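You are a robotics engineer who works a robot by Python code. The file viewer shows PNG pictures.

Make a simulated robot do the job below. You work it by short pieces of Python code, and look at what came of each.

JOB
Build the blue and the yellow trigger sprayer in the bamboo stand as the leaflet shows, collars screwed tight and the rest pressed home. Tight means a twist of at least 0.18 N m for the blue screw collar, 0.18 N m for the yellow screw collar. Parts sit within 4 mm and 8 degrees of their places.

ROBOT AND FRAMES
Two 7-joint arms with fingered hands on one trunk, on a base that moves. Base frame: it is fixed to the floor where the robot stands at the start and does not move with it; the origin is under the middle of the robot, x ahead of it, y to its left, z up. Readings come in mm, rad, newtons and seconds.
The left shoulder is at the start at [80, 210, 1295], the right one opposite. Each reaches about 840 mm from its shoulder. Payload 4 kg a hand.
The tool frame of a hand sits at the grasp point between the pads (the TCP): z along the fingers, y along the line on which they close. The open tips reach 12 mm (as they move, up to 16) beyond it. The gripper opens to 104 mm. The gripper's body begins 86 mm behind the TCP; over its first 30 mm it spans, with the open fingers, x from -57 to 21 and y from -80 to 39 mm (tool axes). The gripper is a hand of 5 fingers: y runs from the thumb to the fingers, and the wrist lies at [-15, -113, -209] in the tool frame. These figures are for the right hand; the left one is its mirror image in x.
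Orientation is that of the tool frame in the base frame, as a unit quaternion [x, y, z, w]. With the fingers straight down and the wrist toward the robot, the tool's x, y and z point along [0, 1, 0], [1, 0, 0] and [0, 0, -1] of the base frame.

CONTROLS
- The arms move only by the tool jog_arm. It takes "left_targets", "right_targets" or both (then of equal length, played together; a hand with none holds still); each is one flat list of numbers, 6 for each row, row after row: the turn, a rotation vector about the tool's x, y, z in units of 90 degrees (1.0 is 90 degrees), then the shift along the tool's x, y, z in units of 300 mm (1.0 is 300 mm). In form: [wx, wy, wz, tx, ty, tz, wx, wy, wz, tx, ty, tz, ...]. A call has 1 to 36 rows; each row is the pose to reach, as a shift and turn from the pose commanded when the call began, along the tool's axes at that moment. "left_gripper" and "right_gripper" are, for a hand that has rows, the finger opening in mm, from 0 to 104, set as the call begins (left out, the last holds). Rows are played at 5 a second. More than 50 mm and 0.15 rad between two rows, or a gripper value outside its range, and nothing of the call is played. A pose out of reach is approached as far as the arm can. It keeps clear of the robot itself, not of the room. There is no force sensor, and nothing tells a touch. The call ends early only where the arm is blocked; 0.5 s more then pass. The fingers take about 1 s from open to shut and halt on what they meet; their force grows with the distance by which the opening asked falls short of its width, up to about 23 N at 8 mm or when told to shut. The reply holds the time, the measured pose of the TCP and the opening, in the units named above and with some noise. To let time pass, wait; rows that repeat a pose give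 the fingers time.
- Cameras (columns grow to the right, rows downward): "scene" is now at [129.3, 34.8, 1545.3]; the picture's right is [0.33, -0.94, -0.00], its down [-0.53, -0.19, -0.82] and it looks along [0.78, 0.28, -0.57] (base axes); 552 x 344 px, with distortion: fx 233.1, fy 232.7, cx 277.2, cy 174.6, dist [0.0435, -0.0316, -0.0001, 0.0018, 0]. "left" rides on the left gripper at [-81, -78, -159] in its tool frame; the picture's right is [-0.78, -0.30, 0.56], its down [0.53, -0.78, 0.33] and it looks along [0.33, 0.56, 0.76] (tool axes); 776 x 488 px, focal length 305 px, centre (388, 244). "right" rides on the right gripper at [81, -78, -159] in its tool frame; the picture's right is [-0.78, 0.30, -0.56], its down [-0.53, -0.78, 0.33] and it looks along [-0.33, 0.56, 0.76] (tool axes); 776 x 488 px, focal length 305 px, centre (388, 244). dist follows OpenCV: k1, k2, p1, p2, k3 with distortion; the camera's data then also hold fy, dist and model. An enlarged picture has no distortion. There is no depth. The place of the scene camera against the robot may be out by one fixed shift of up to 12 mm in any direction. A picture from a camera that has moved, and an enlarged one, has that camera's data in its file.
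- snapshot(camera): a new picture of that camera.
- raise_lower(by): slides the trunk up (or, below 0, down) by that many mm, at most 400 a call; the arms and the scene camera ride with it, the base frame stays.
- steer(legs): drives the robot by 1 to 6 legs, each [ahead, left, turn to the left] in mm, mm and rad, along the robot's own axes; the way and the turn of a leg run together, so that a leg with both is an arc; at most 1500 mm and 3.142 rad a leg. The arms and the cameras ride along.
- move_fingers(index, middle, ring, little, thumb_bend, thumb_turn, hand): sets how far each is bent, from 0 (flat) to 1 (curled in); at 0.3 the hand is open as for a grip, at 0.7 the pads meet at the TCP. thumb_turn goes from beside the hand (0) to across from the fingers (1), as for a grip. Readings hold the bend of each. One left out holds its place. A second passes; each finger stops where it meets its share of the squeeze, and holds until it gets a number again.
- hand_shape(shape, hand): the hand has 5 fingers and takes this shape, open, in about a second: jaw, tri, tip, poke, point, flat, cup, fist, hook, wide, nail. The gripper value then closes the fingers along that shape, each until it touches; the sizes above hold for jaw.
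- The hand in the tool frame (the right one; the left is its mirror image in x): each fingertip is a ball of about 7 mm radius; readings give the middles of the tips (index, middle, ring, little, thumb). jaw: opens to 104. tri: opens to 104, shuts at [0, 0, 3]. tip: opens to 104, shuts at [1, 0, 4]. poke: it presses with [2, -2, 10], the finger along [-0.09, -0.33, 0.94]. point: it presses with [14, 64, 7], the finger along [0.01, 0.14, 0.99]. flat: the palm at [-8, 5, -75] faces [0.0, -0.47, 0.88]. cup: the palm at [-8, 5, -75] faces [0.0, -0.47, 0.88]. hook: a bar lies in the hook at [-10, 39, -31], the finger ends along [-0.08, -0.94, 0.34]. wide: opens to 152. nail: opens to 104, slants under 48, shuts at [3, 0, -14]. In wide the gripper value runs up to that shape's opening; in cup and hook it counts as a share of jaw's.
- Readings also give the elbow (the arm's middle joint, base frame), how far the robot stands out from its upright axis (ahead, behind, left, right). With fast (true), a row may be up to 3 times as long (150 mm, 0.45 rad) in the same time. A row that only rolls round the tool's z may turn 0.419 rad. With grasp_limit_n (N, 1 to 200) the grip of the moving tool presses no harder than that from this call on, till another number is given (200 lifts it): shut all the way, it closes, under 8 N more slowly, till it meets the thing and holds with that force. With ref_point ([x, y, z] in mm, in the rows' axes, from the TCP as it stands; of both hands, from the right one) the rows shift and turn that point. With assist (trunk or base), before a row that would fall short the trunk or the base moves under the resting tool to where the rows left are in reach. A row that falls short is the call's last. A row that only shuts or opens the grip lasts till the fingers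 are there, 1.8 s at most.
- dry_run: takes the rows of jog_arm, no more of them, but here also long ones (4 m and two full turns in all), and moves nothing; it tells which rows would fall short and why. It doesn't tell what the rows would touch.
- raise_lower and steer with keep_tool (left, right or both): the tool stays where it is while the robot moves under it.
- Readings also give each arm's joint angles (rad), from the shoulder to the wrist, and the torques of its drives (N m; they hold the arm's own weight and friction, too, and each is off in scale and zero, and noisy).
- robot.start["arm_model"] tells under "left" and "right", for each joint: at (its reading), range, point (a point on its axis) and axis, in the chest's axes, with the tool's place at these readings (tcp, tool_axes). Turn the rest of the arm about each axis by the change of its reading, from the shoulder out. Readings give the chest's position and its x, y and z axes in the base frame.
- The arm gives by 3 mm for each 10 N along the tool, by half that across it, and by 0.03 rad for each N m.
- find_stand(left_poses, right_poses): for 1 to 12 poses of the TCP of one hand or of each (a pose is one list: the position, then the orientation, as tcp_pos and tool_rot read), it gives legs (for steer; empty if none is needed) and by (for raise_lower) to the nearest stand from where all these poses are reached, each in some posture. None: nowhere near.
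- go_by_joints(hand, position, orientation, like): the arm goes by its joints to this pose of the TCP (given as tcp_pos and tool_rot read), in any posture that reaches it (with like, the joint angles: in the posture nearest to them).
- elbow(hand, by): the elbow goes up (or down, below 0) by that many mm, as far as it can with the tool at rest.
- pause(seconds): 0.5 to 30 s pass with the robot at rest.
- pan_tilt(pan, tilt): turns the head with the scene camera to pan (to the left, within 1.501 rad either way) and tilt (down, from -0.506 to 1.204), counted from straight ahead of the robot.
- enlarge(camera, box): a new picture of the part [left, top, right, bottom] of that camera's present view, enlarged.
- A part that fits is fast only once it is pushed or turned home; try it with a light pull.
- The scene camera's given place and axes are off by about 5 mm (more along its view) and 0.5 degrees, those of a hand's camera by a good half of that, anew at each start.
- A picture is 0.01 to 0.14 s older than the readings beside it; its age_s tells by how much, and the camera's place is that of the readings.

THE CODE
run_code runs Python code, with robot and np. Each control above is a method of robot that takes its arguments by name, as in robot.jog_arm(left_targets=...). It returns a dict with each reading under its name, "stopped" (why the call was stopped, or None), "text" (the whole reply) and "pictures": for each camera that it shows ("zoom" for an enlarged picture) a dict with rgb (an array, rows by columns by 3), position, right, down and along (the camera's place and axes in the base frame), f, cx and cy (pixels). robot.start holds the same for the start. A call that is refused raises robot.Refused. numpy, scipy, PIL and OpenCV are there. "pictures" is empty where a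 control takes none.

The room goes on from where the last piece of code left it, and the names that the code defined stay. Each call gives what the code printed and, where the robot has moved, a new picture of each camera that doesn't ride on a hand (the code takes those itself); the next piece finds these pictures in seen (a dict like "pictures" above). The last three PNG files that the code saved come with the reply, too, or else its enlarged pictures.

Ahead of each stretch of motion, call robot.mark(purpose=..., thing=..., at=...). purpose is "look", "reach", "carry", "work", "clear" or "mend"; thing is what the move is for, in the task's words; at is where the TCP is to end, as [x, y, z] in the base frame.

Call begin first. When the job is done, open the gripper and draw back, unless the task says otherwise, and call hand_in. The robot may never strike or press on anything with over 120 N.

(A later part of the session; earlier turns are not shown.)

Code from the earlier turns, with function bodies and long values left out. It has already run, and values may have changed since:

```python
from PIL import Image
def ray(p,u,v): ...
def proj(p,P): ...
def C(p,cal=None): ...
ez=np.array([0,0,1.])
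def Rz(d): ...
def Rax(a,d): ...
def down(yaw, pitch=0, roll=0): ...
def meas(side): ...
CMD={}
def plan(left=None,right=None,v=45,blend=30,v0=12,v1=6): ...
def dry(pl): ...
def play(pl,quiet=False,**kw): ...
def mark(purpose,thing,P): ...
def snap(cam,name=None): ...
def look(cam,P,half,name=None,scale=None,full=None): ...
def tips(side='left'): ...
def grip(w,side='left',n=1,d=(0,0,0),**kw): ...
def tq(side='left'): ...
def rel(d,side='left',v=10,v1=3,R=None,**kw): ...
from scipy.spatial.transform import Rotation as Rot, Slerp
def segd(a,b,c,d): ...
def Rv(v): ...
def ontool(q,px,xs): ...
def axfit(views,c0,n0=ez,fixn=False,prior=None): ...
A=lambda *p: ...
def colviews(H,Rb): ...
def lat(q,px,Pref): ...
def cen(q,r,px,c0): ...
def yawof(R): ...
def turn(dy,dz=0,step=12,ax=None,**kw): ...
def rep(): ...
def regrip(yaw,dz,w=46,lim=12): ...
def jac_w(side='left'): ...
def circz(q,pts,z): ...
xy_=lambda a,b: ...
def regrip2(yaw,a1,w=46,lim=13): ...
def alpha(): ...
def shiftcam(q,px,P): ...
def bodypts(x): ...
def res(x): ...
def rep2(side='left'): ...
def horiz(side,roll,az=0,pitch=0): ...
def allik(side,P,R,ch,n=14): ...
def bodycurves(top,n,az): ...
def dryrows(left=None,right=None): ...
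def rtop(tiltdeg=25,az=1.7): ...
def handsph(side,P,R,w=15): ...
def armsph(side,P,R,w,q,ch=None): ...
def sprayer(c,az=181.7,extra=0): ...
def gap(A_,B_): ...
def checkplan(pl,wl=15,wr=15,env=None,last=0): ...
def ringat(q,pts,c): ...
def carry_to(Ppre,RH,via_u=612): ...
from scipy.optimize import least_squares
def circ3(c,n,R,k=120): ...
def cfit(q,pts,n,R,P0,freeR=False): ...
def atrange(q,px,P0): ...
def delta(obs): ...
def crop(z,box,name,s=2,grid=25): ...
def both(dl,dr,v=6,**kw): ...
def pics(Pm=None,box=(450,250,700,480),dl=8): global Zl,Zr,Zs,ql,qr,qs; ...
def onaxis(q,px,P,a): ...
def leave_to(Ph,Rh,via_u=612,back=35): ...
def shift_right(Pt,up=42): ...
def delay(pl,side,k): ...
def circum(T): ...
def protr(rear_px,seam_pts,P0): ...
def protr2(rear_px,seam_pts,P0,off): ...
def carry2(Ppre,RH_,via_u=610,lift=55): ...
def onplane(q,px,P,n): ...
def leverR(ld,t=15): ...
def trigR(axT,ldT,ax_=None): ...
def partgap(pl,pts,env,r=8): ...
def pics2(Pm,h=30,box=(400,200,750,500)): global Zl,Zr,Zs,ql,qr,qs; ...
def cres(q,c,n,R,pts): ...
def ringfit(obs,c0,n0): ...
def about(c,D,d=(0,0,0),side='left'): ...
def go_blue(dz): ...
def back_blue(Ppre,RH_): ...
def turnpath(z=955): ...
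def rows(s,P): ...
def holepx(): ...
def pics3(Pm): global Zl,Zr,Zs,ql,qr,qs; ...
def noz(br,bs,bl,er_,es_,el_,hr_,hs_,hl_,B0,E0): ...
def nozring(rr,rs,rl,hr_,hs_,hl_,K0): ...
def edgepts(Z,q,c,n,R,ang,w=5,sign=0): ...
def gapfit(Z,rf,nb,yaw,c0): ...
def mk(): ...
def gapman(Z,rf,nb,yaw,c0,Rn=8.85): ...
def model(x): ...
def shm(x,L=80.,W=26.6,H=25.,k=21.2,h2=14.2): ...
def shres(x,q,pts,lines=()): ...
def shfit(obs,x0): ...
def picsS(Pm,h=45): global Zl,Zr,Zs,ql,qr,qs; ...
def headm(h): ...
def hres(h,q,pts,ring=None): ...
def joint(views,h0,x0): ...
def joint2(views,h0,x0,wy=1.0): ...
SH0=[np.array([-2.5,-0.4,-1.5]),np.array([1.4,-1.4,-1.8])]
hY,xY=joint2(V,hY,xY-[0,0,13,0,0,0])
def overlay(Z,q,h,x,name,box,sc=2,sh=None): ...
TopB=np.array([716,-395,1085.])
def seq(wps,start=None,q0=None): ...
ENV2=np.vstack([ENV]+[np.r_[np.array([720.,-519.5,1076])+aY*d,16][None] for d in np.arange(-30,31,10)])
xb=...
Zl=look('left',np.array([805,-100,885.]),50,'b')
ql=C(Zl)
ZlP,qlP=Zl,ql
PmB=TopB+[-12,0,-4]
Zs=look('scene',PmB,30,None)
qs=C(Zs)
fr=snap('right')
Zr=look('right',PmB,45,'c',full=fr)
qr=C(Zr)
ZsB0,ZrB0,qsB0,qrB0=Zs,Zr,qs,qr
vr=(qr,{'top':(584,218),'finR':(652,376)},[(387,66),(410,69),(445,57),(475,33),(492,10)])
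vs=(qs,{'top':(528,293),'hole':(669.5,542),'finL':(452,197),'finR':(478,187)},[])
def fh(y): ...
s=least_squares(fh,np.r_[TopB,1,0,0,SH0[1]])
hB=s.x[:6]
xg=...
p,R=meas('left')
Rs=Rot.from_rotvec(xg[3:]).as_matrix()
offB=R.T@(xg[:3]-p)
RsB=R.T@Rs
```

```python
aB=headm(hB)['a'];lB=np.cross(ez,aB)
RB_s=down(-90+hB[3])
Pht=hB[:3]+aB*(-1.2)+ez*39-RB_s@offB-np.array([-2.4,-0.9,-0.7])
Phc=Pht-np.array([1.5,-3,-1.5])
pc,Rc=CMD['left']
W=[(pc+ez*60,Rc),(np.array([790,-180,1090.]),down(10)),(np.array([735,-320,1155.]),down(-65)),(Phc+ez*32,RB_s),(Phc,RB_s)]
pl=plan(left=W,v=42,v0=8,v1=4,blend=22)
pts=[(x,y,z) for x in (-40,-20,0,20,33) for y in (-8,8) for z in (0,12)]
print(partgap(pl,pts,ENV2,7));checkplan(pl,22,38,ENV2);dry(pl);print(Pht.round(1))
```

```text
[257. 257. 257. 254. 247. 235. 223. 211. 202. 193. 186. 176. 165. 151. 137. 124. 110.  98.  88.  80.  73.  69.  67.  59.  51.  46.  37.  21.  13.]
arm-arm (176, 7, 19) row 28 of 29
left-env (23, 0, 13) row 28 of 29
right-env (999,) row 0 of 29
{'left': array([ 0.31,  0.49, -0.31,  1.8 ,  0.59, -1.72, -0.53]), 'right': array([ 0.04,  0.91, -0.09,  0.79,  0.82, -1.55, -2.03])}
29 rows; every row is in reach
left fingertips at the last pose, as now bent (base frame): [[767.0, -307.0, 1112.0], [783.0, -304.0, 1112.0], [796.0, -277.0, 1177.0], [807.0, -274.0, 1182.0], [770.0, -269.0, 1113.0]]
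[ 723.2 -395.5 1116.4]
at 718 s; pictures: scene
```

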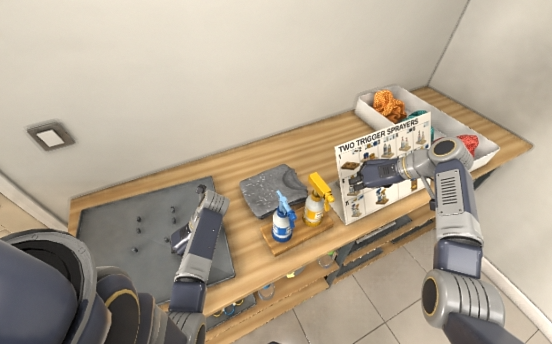

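```python
mark('carry','blue shroud',Pht)
play(pl,grasp_limit_n=25)
T0=tq('left');PmS=hB[:3]+[-8,0,16]
picsS(PmS,55)
```

```text
t 724.5 left tcp [ 723.6 -395.5 1115.3] meas-cmd [ 1.8 -3.  -2.6] rot [ 0.33 -0.14 -0.18] open 20.9 q [0.339, 0.487, -0.353, 1.798, 0.597, -1.709, -0.52] elb [ 597. -108. 1123.] chest z 1396.7
at 725 s; pictures: scene, b.png, c.png, a.png
```

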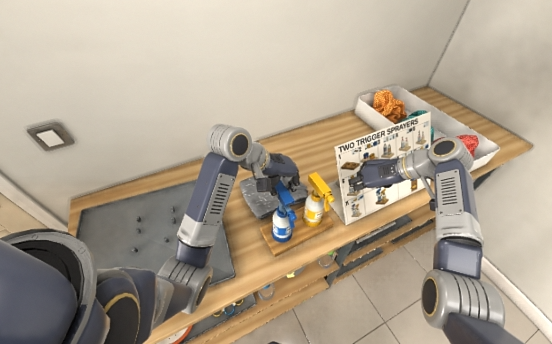

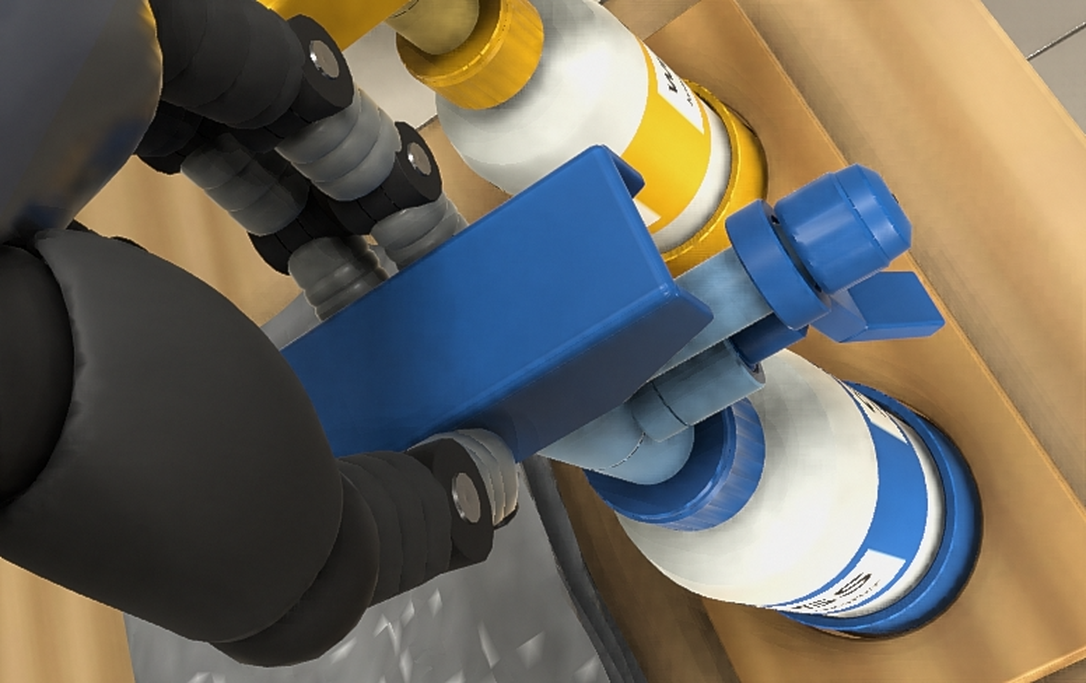

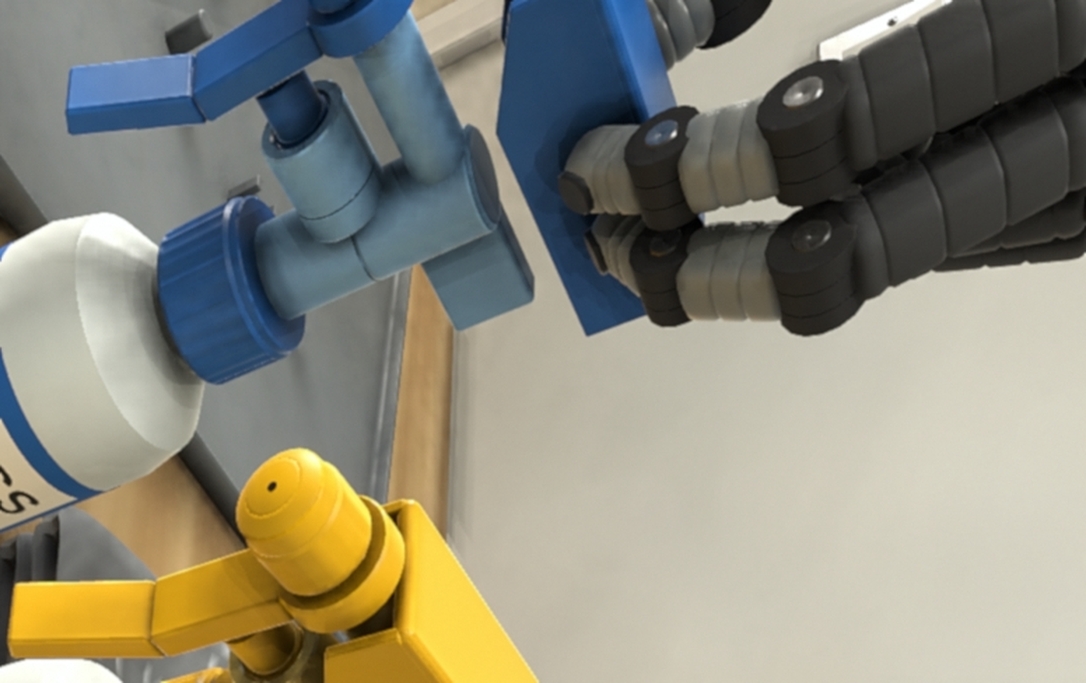

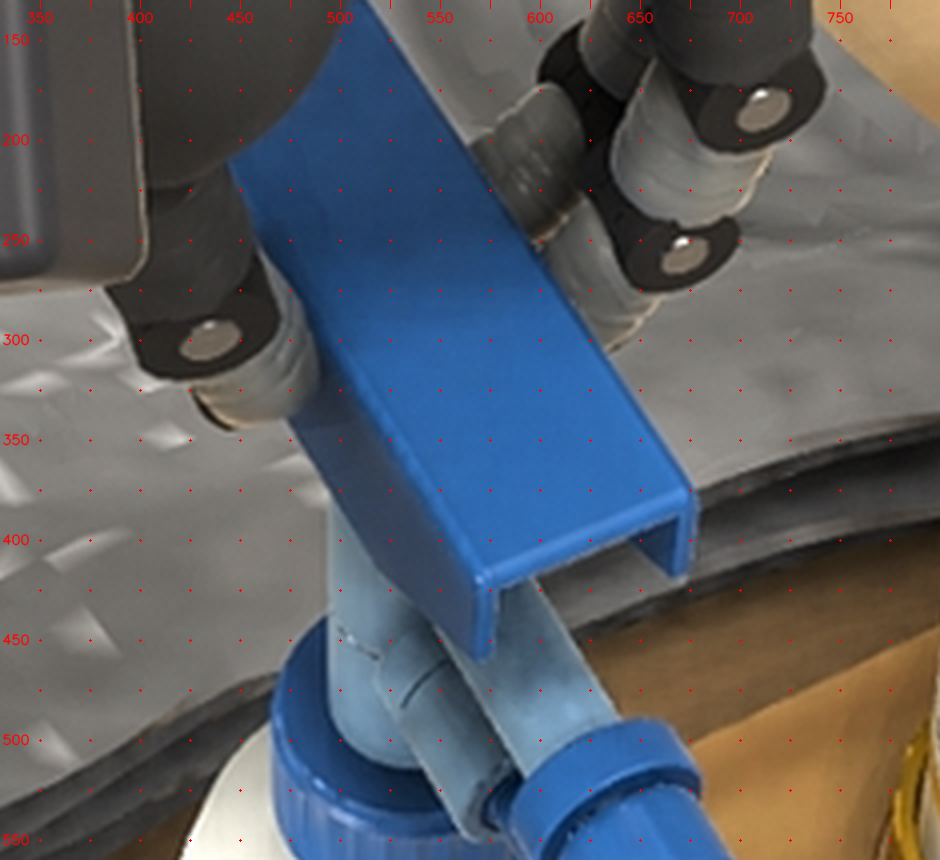

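```python
crop(Zs,(470,330,770,640),'a',3);crop(Zl,(570,120,950,400),'b',3);crop(Zr,(300,0,720,350),'c',2.6 if False else 3)
```

```text
at 725 s; pictures: a.png, b.png, c.png
```

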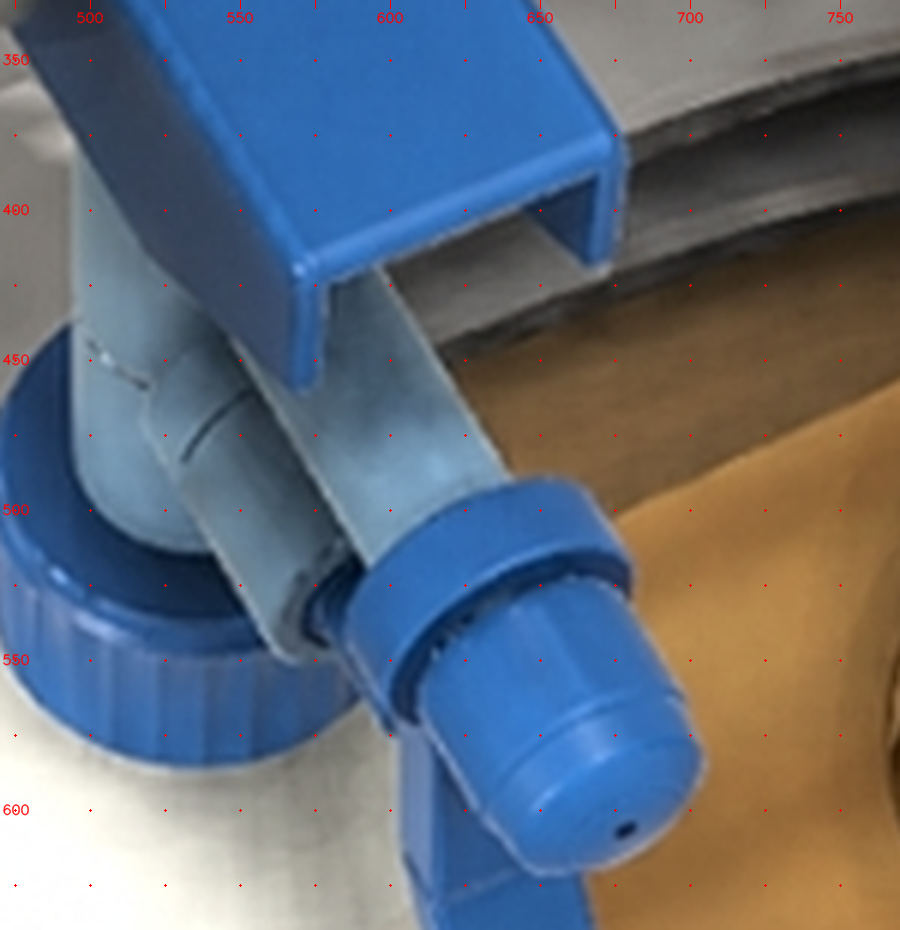

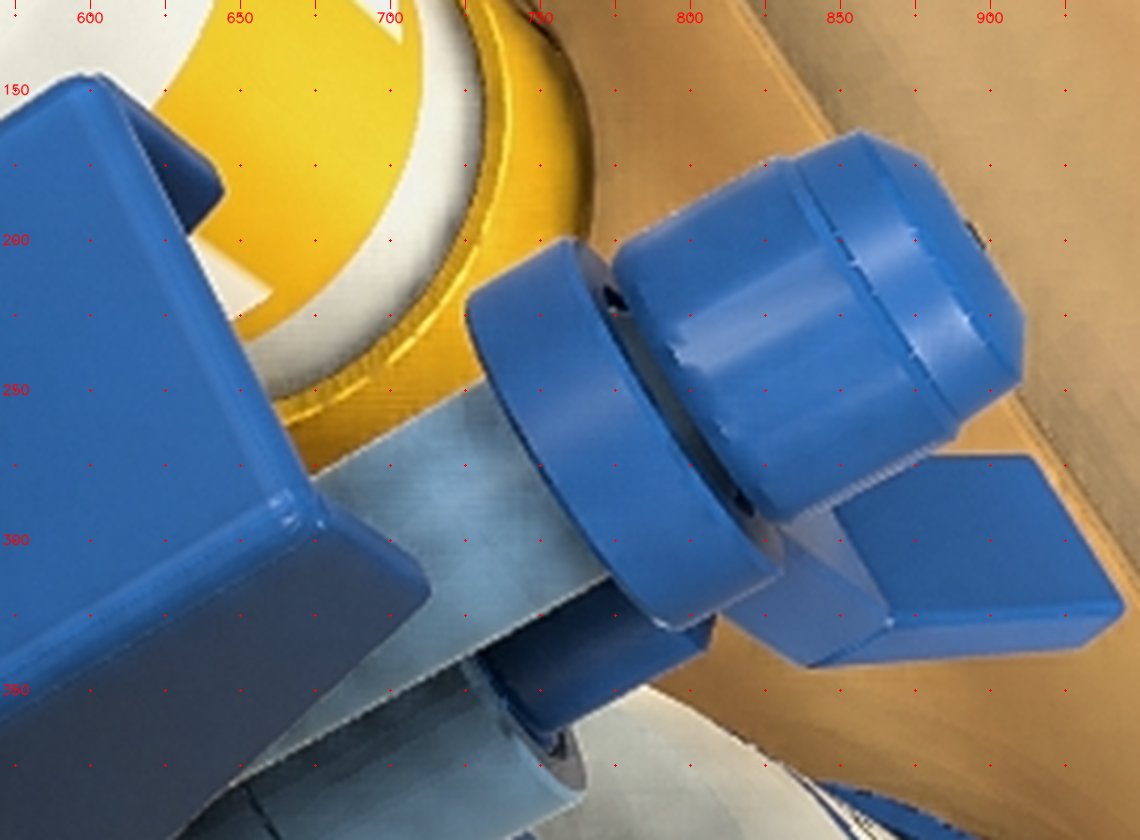

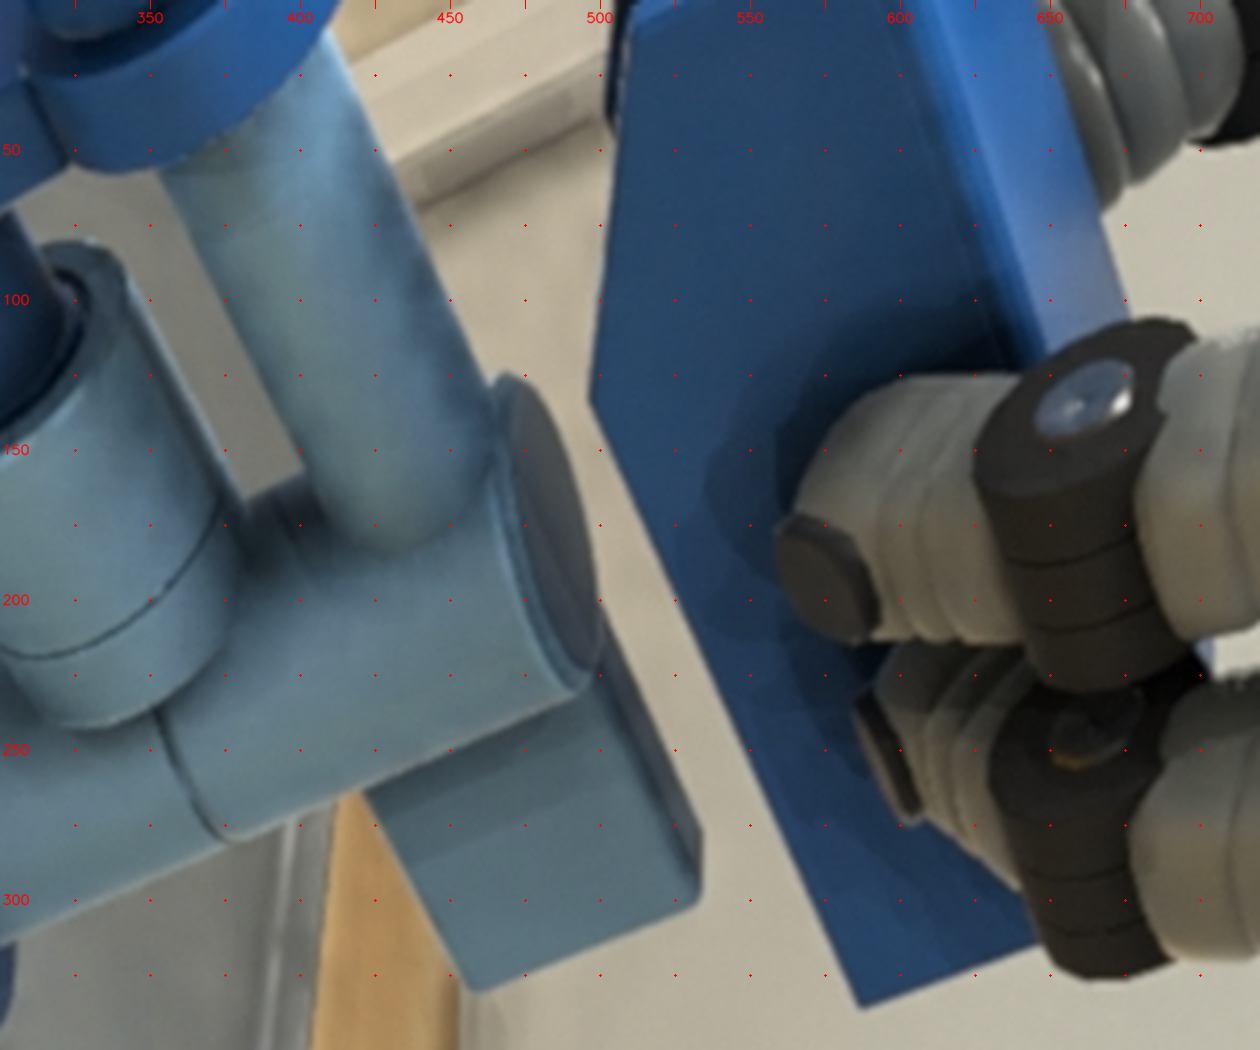

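```python
def remap(q0,q1,px):
    o,d=ray(q0,*px);return tuple(proj(q1,o+d*640))
sp={k:remap(qsB0,qs,v) for k,v in vs[1].items()};print({k:np.round(v,1) for k,v in sp.items()})
dd=np.array([678.5,606.5])-sp['hole'];sp={k:tuple(np.array(v)+dd) for k,v in sp.items()}
views=[(qr,{'top':(484,177),'finR':(533,301),'finL':(534,275)},[(330,56),(350,57),(375,45),(398,25),(410,8)],{'kinkl':(496,134),'blb':(587,336),'fll':(510,9)},[(('fr','br'),(650,5)),(('fr','br'),(675,105))]),
       (ql,{'hole':(895,198)},[(726,222),(735,252),(752,280),(773,312),(790,328)],{'fl':(600,141),'fr':(676,290),'frl':(714,318),'kink':(627,398)},[(('fl','bl'),(283,349)),(('kink','brb'),(520,462))]),
       (qs,sp,[(585,540),(596,519),(615,502),(636,491),(655,489)],{'fr':(567,420),'fl':(679,376),'frl':(567,461),'fll':(675,418),'kink':(518,413)},[(('fl','bl'),(647,330)),(('fl','bl'),(515,130)),(('kink','brb'),(475,343))])]
hB1,xB1=joint2(views,hB,np.r_[hB[:3]+[-1,0,39],0,0,0])
_=joint2(views[:2],hB,np.r_[hB[:3]+[-1,0,39],0,0,0])
overlay(Zs,qs,hB1,xB1,'a',(400,100,760,640),2,[1.4,-1.4,-1.8])
```

```text
{'top': array([539.1, 359.7]), 'hole': array([679.7, 607. ]), 'finL': array([463.6, 264.3]), 'finR': array([489.4, 254.4])}
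head [ 718.3 -396.9 1082.5    0.1    0.2    0.1] | shroud [ 718.7 -397.3 1118.4] [ 0.5 -0.4  3. ] | cam shifts [-2.9 -0.3 -0.8  1.5 -1.8 -2.7] res 1.01
shroud top centre in head axes [ 0.23 -0.29 35.89] turn [ 0.4 -0.6  2.9]
head [ 718.3 -396.8 1082.6    0.3    0.5   -0. ] | shroud [ 718.3 -397.7 1118.5] [ 0.6 -0.5  3.2] | cam shifts [-3.1 -0.9 -1. ] res 0.96
shroud top centre in head axes [-0.32 -0.92 35.93] turn [ 0.3 -1.   3.2]
at 725 s; pictures: a.png
```

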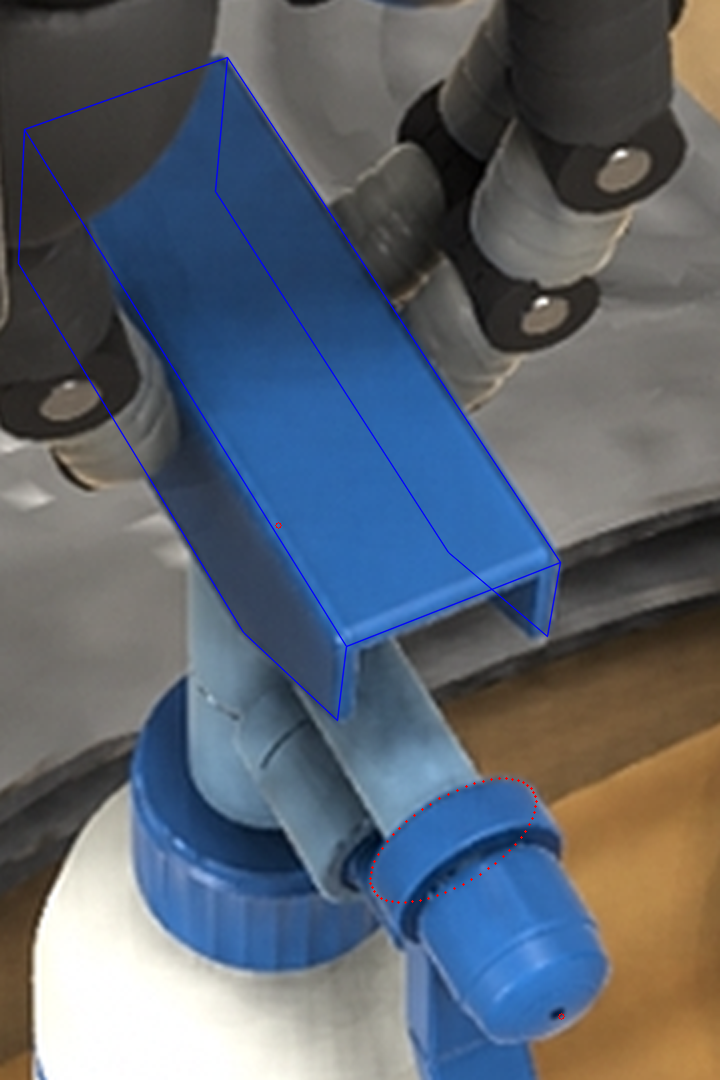

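```python
D=Rax(aB,-2.6)@Rax(lB,0.5)@Rz(-0.3)
c=xB1[:3].copy();d=aB*(-1.6)+lB*0.4-ez*16.5
pc,Rc=CMD['left'];pm=meas('left')[0]
pn=pc+(D@(pm-c)+c-pm)+d;Rn=D@Rc
mark('carry','blue shroud',pm+d)
play(plan(left=[(pn+ez*10,Rn),(pn,Rn)],v=3.5,v0=3,v1=1.5,blend=2),quiet=True);rep2()
PmS=hB[:3]+[-15,0,6];picsS(PmS,45)
```

```text
tcp [ 721.6 -396.8 1100.9] m-c [ 1.4 -4.6 -0.4] F [-0.6 -0.5  0.1] open 20.9
at 726 s; pictures: scene, b.png, c.png, a.png
```

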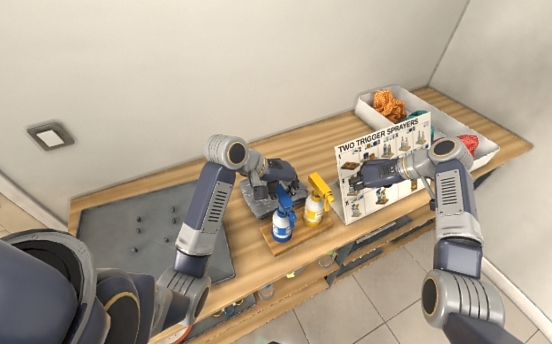

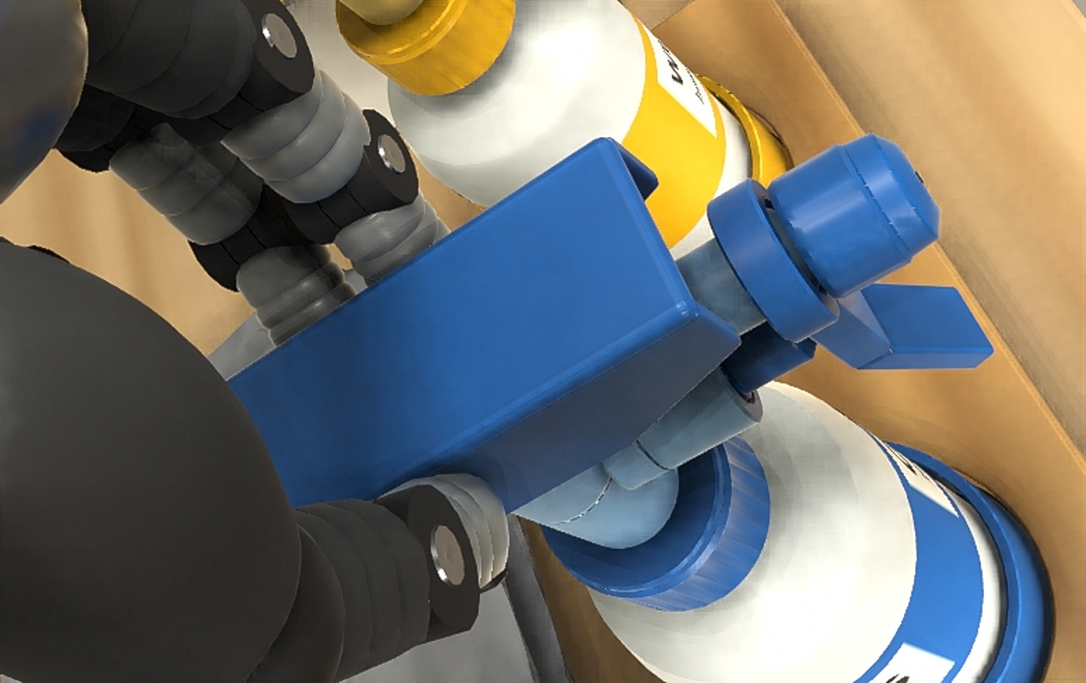

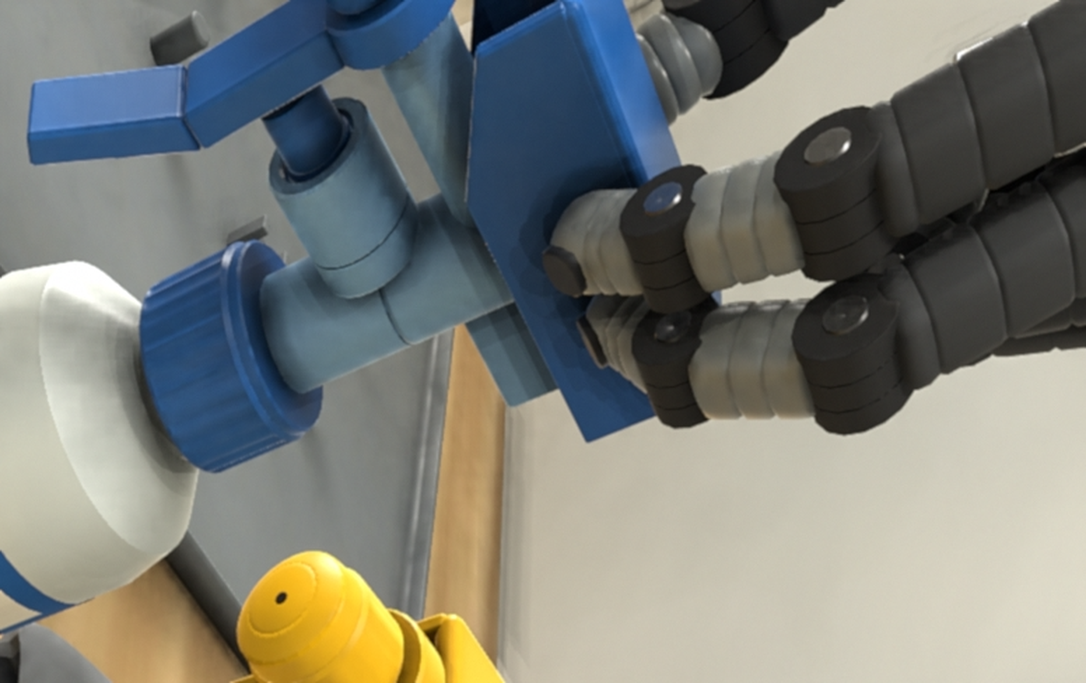

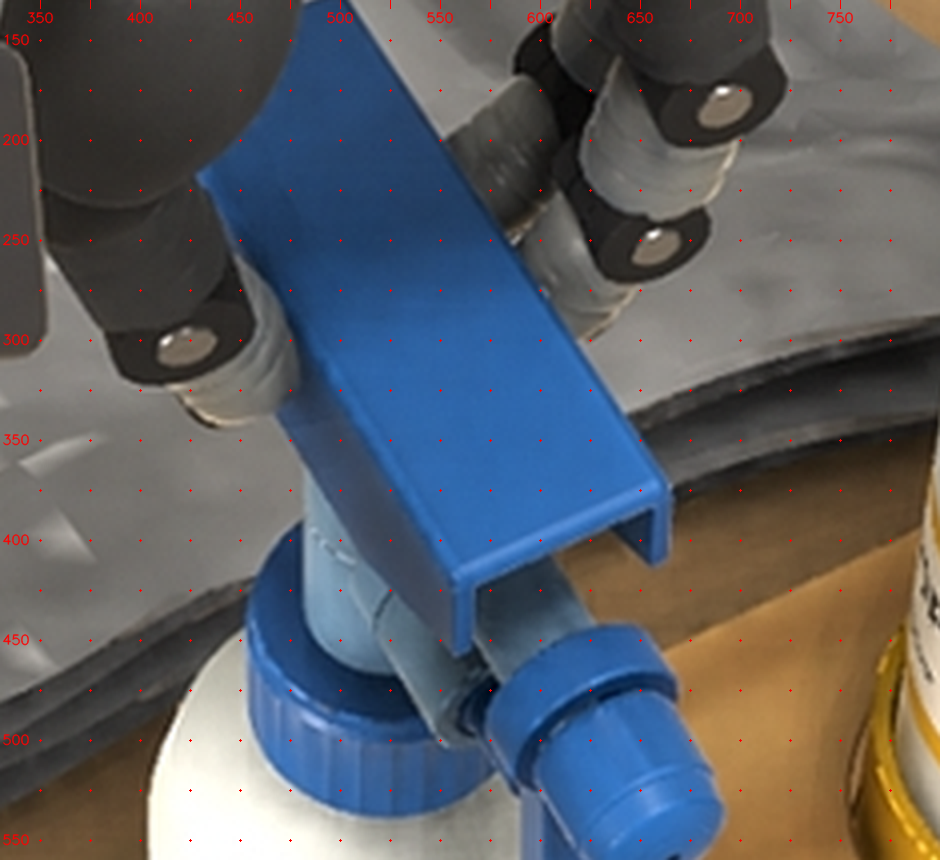

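```python
views=[(qr,{},[(352,67),(375,69),(410,55),(435,32),(452,8)],{'kinkl':(467,207),'blb':(587,442),'fll':(476,58)},[(('fr','br'),(625,10)),(('fr','br'),(680,160))]),
       (ql,{'hole':(920,178)},[(708,210),(718,245),(742,287),(768,322),(790,341)],{'fl':(607,134),'fr':(696,309),'frl':(742,342),'kink':(640,440)},[(('fl','bl'),(228,379)),(('kink','brb'),(508,513))]),
       (qs,{'hole':(667,559)},[(573,492),(584,471),(603,454),(624,443),(643,441)],{'fr':(557,415),'fl':(666,371),'frl':(557,457),'fll':(665,411)},[(('fl','bl'),(600,275)),(('fl','bl'),(507,130)),(('kink','brb'),(468,342))])]
hB2,xB2=joint2(views,hB1,xB1-[1.6,0,15,0,0,0],wy=0.5)
overlay(Zr,qr,hB2,xB2,'c',(250,0,750,480),2);overlay(Zl,ql,hB2,xB2,'b',(500,100,1000,550),2,[-2.9,-0.3,-0.8]);overlay(Zs,qs,hB2,xB2,'a',(420,250,740,600),3,[1.5,-1.8,-2.7])
```

```text
head [ 718.5 -396.9 1082.8    0.2   -0.    -0. ] | shroud [ 717.6 -397.3 1102.7] [ 0.6 -0.1  0.9] | cam shifts [-1.7 -1.2  0.   1.7 -1.9 -2.6] res 0.97
shroud top centre in head axes [-0.85 -0.39 19.85] turn [ 0.5 -0.1  0.9]
at 726 s; pictures: c.png, b.png, a.png
```

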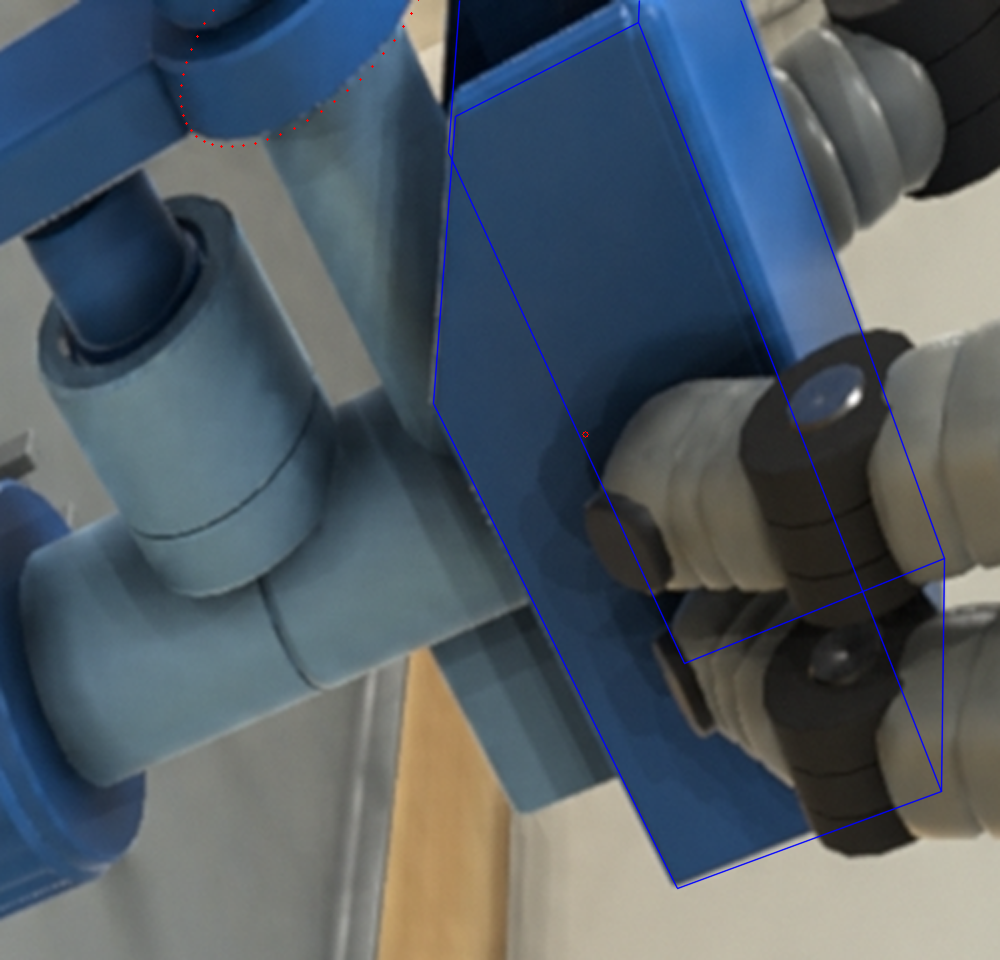

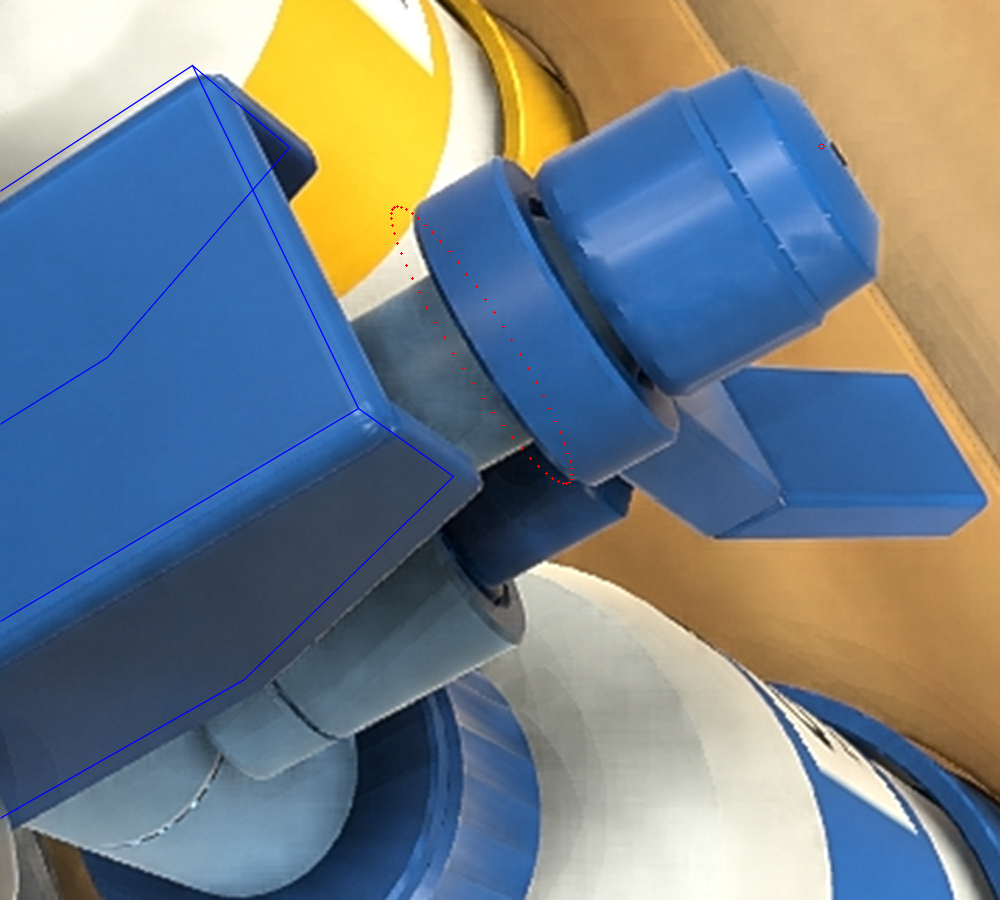

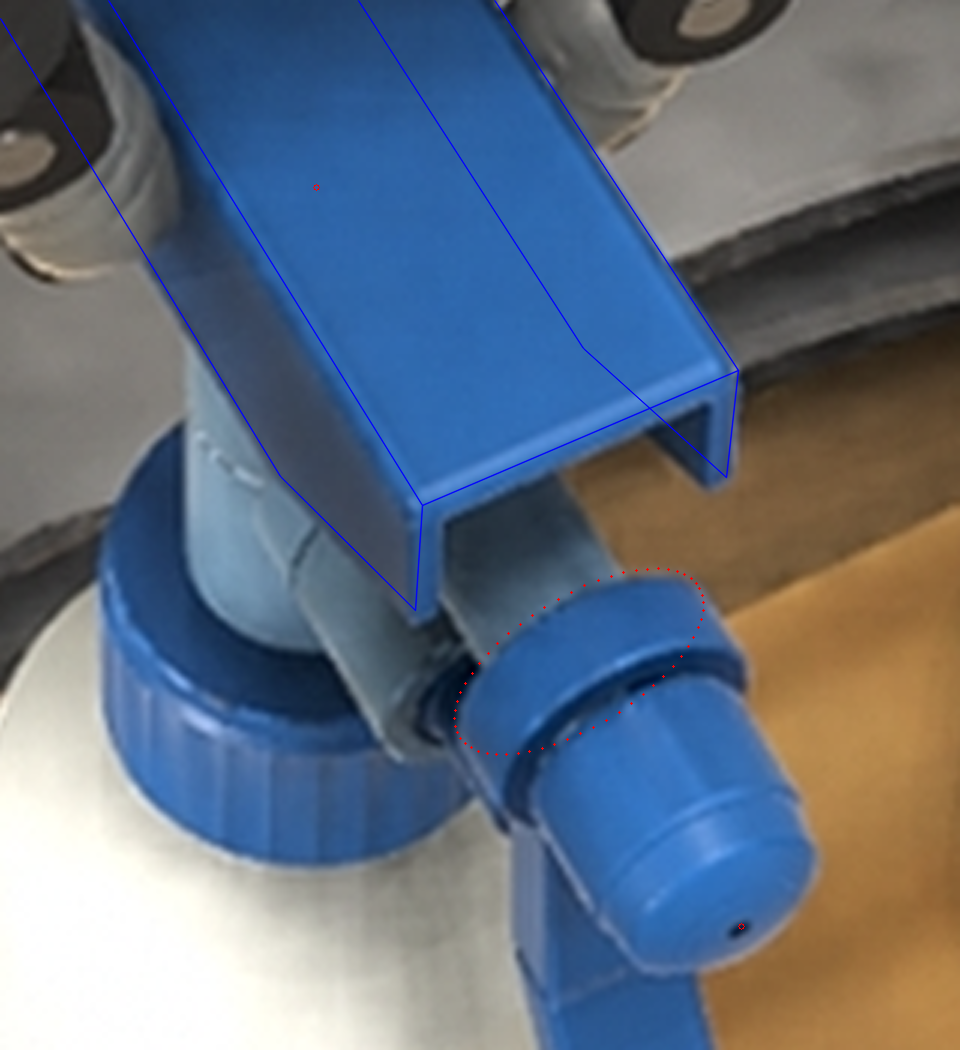

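```python
pc,Rc=CMD['left'];pm=meas('left')[0]
Rn=Rax(aB,-0.4)@Rz(-0.3)@Rc
mark('work','blue shroud',pm-ez*17)
play(plan(left=[(pc-aB*1.1+lB*0.5-ez*8,Rn),(pc-aB*1.2+lB*0.7-ez*22.5,Rn)],v=3,v0=2.5,v1=1.2,blend=2),quiet=True);rep2()
PmS=hB[:3]+[-22,0,0];picsS(PmS,45)
```

```text
tcp [ 719.9 -396.1 1082.9] m-c [ 0.9 -4.5  4.1] F [ -0.7  -1.  -10.6] open 21.0
at 728 s; pictures: scene, b.png, c.png, a.png
```

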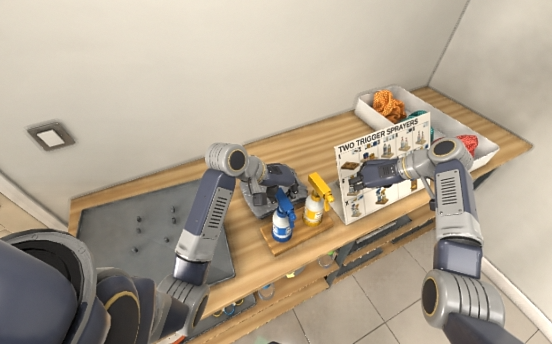

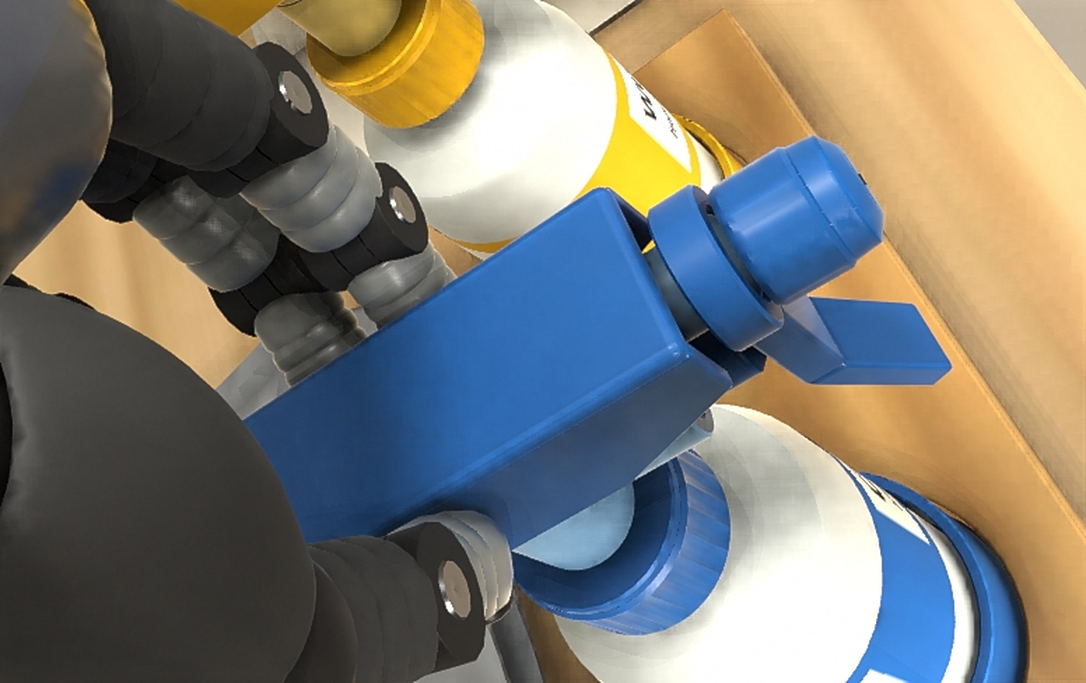

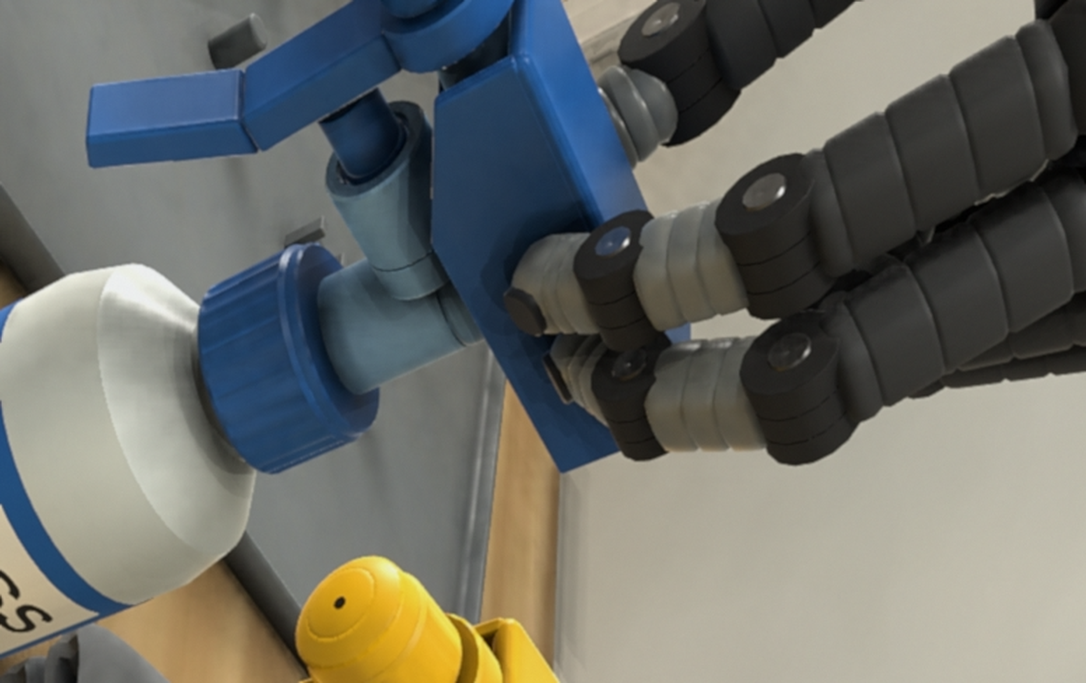

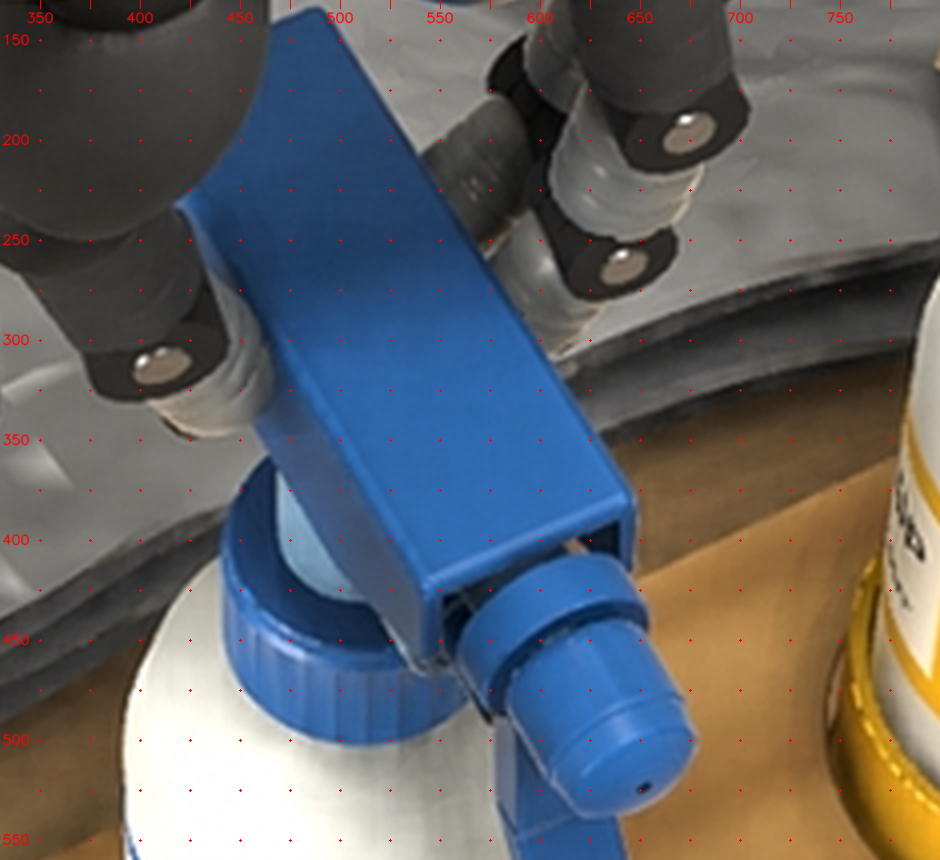

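```python
views=[(qr,{},[(408,70),(430,71),(465,58),(492,35),(510,10)],{'kinkl':(430,241),'blb':(561,474),'fll':(435,106)},[(('fr','br'),(563,5)),(('fr','br'),(647,207))]),
       (ql,{'hole':(863,180)},[(648,217),(658,252),(682,293),(708,327),(735,349)],{'fl':(605,184),'fr':(688,350),'frl':(734,382),'kink':(634,480)},[(('fl','bl'),(243,420)),(('kink','brb'),(514,549))]),
       (qs,{'hole':(652,523.5)},[(559,457),(570,436),(589,419),(610,408),(629,407)],{'fr':(541,421),'fl':(648,377),'frl':(541,461),'bl':(490,131)},[(('fl','bl'),(575,262)),(('kink','brb'),(456,345))])]
hB3,xB3=joint2(views,hB2,xB2-[1.1,0,16,0,0,0],wy=0.5)
ZrT1,ZlT1,ZsT1=Zr,Zl,Zs
```

```text
head [ 717.8 -396.3 1083.4    0.2   -0.1    0. ] | shroud [ 716.4 -396.8 1087.4] [-0.1  0.2  1.3] | cam shifts [-1.7 -0.9 -0.1  1.4 -2.2 -2.3] res 0.82
shroud top centre in head axes [-1.35 -0.5   3.98] turn [-0.2  0.3  1.3]
at 728 s; pictures: none, as the robot has not moved
```

```python
mark('work','blue shroud',meas('left')[0])
rel([0,0.6,-5.5],v=2,v1=1,quiet=True);rep2()
ZrT2=look('right',PmS,45,'a');ZsT2=look('scene',PmS,30,None)
rel([0,-1.2,16.5],v=4,v1=1.5,quiet=True);rep2()
picsS(PmS,45)
Image.fromarray(np.hstack([ZrT1['rgb'][:520,150:650],ZrT2['rgb'][:520,150:650],Zr['rgb'][:520,150:650]])).save('c.png')
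```

```text
tcp [ 719.5 -395.9 1082. ] m-c [ 0.6 -5.   8.7] F [ -0.6  -0.6 -20.3] open 21.6
tcp [ 719.7 -394.8 1087.2] m-c [ 0.8 -2.7 -2.6] F [-1.1 -0.2  2. ] open 21.3
at 730 s; pictures: scene, b.png, a.png, c.png
```

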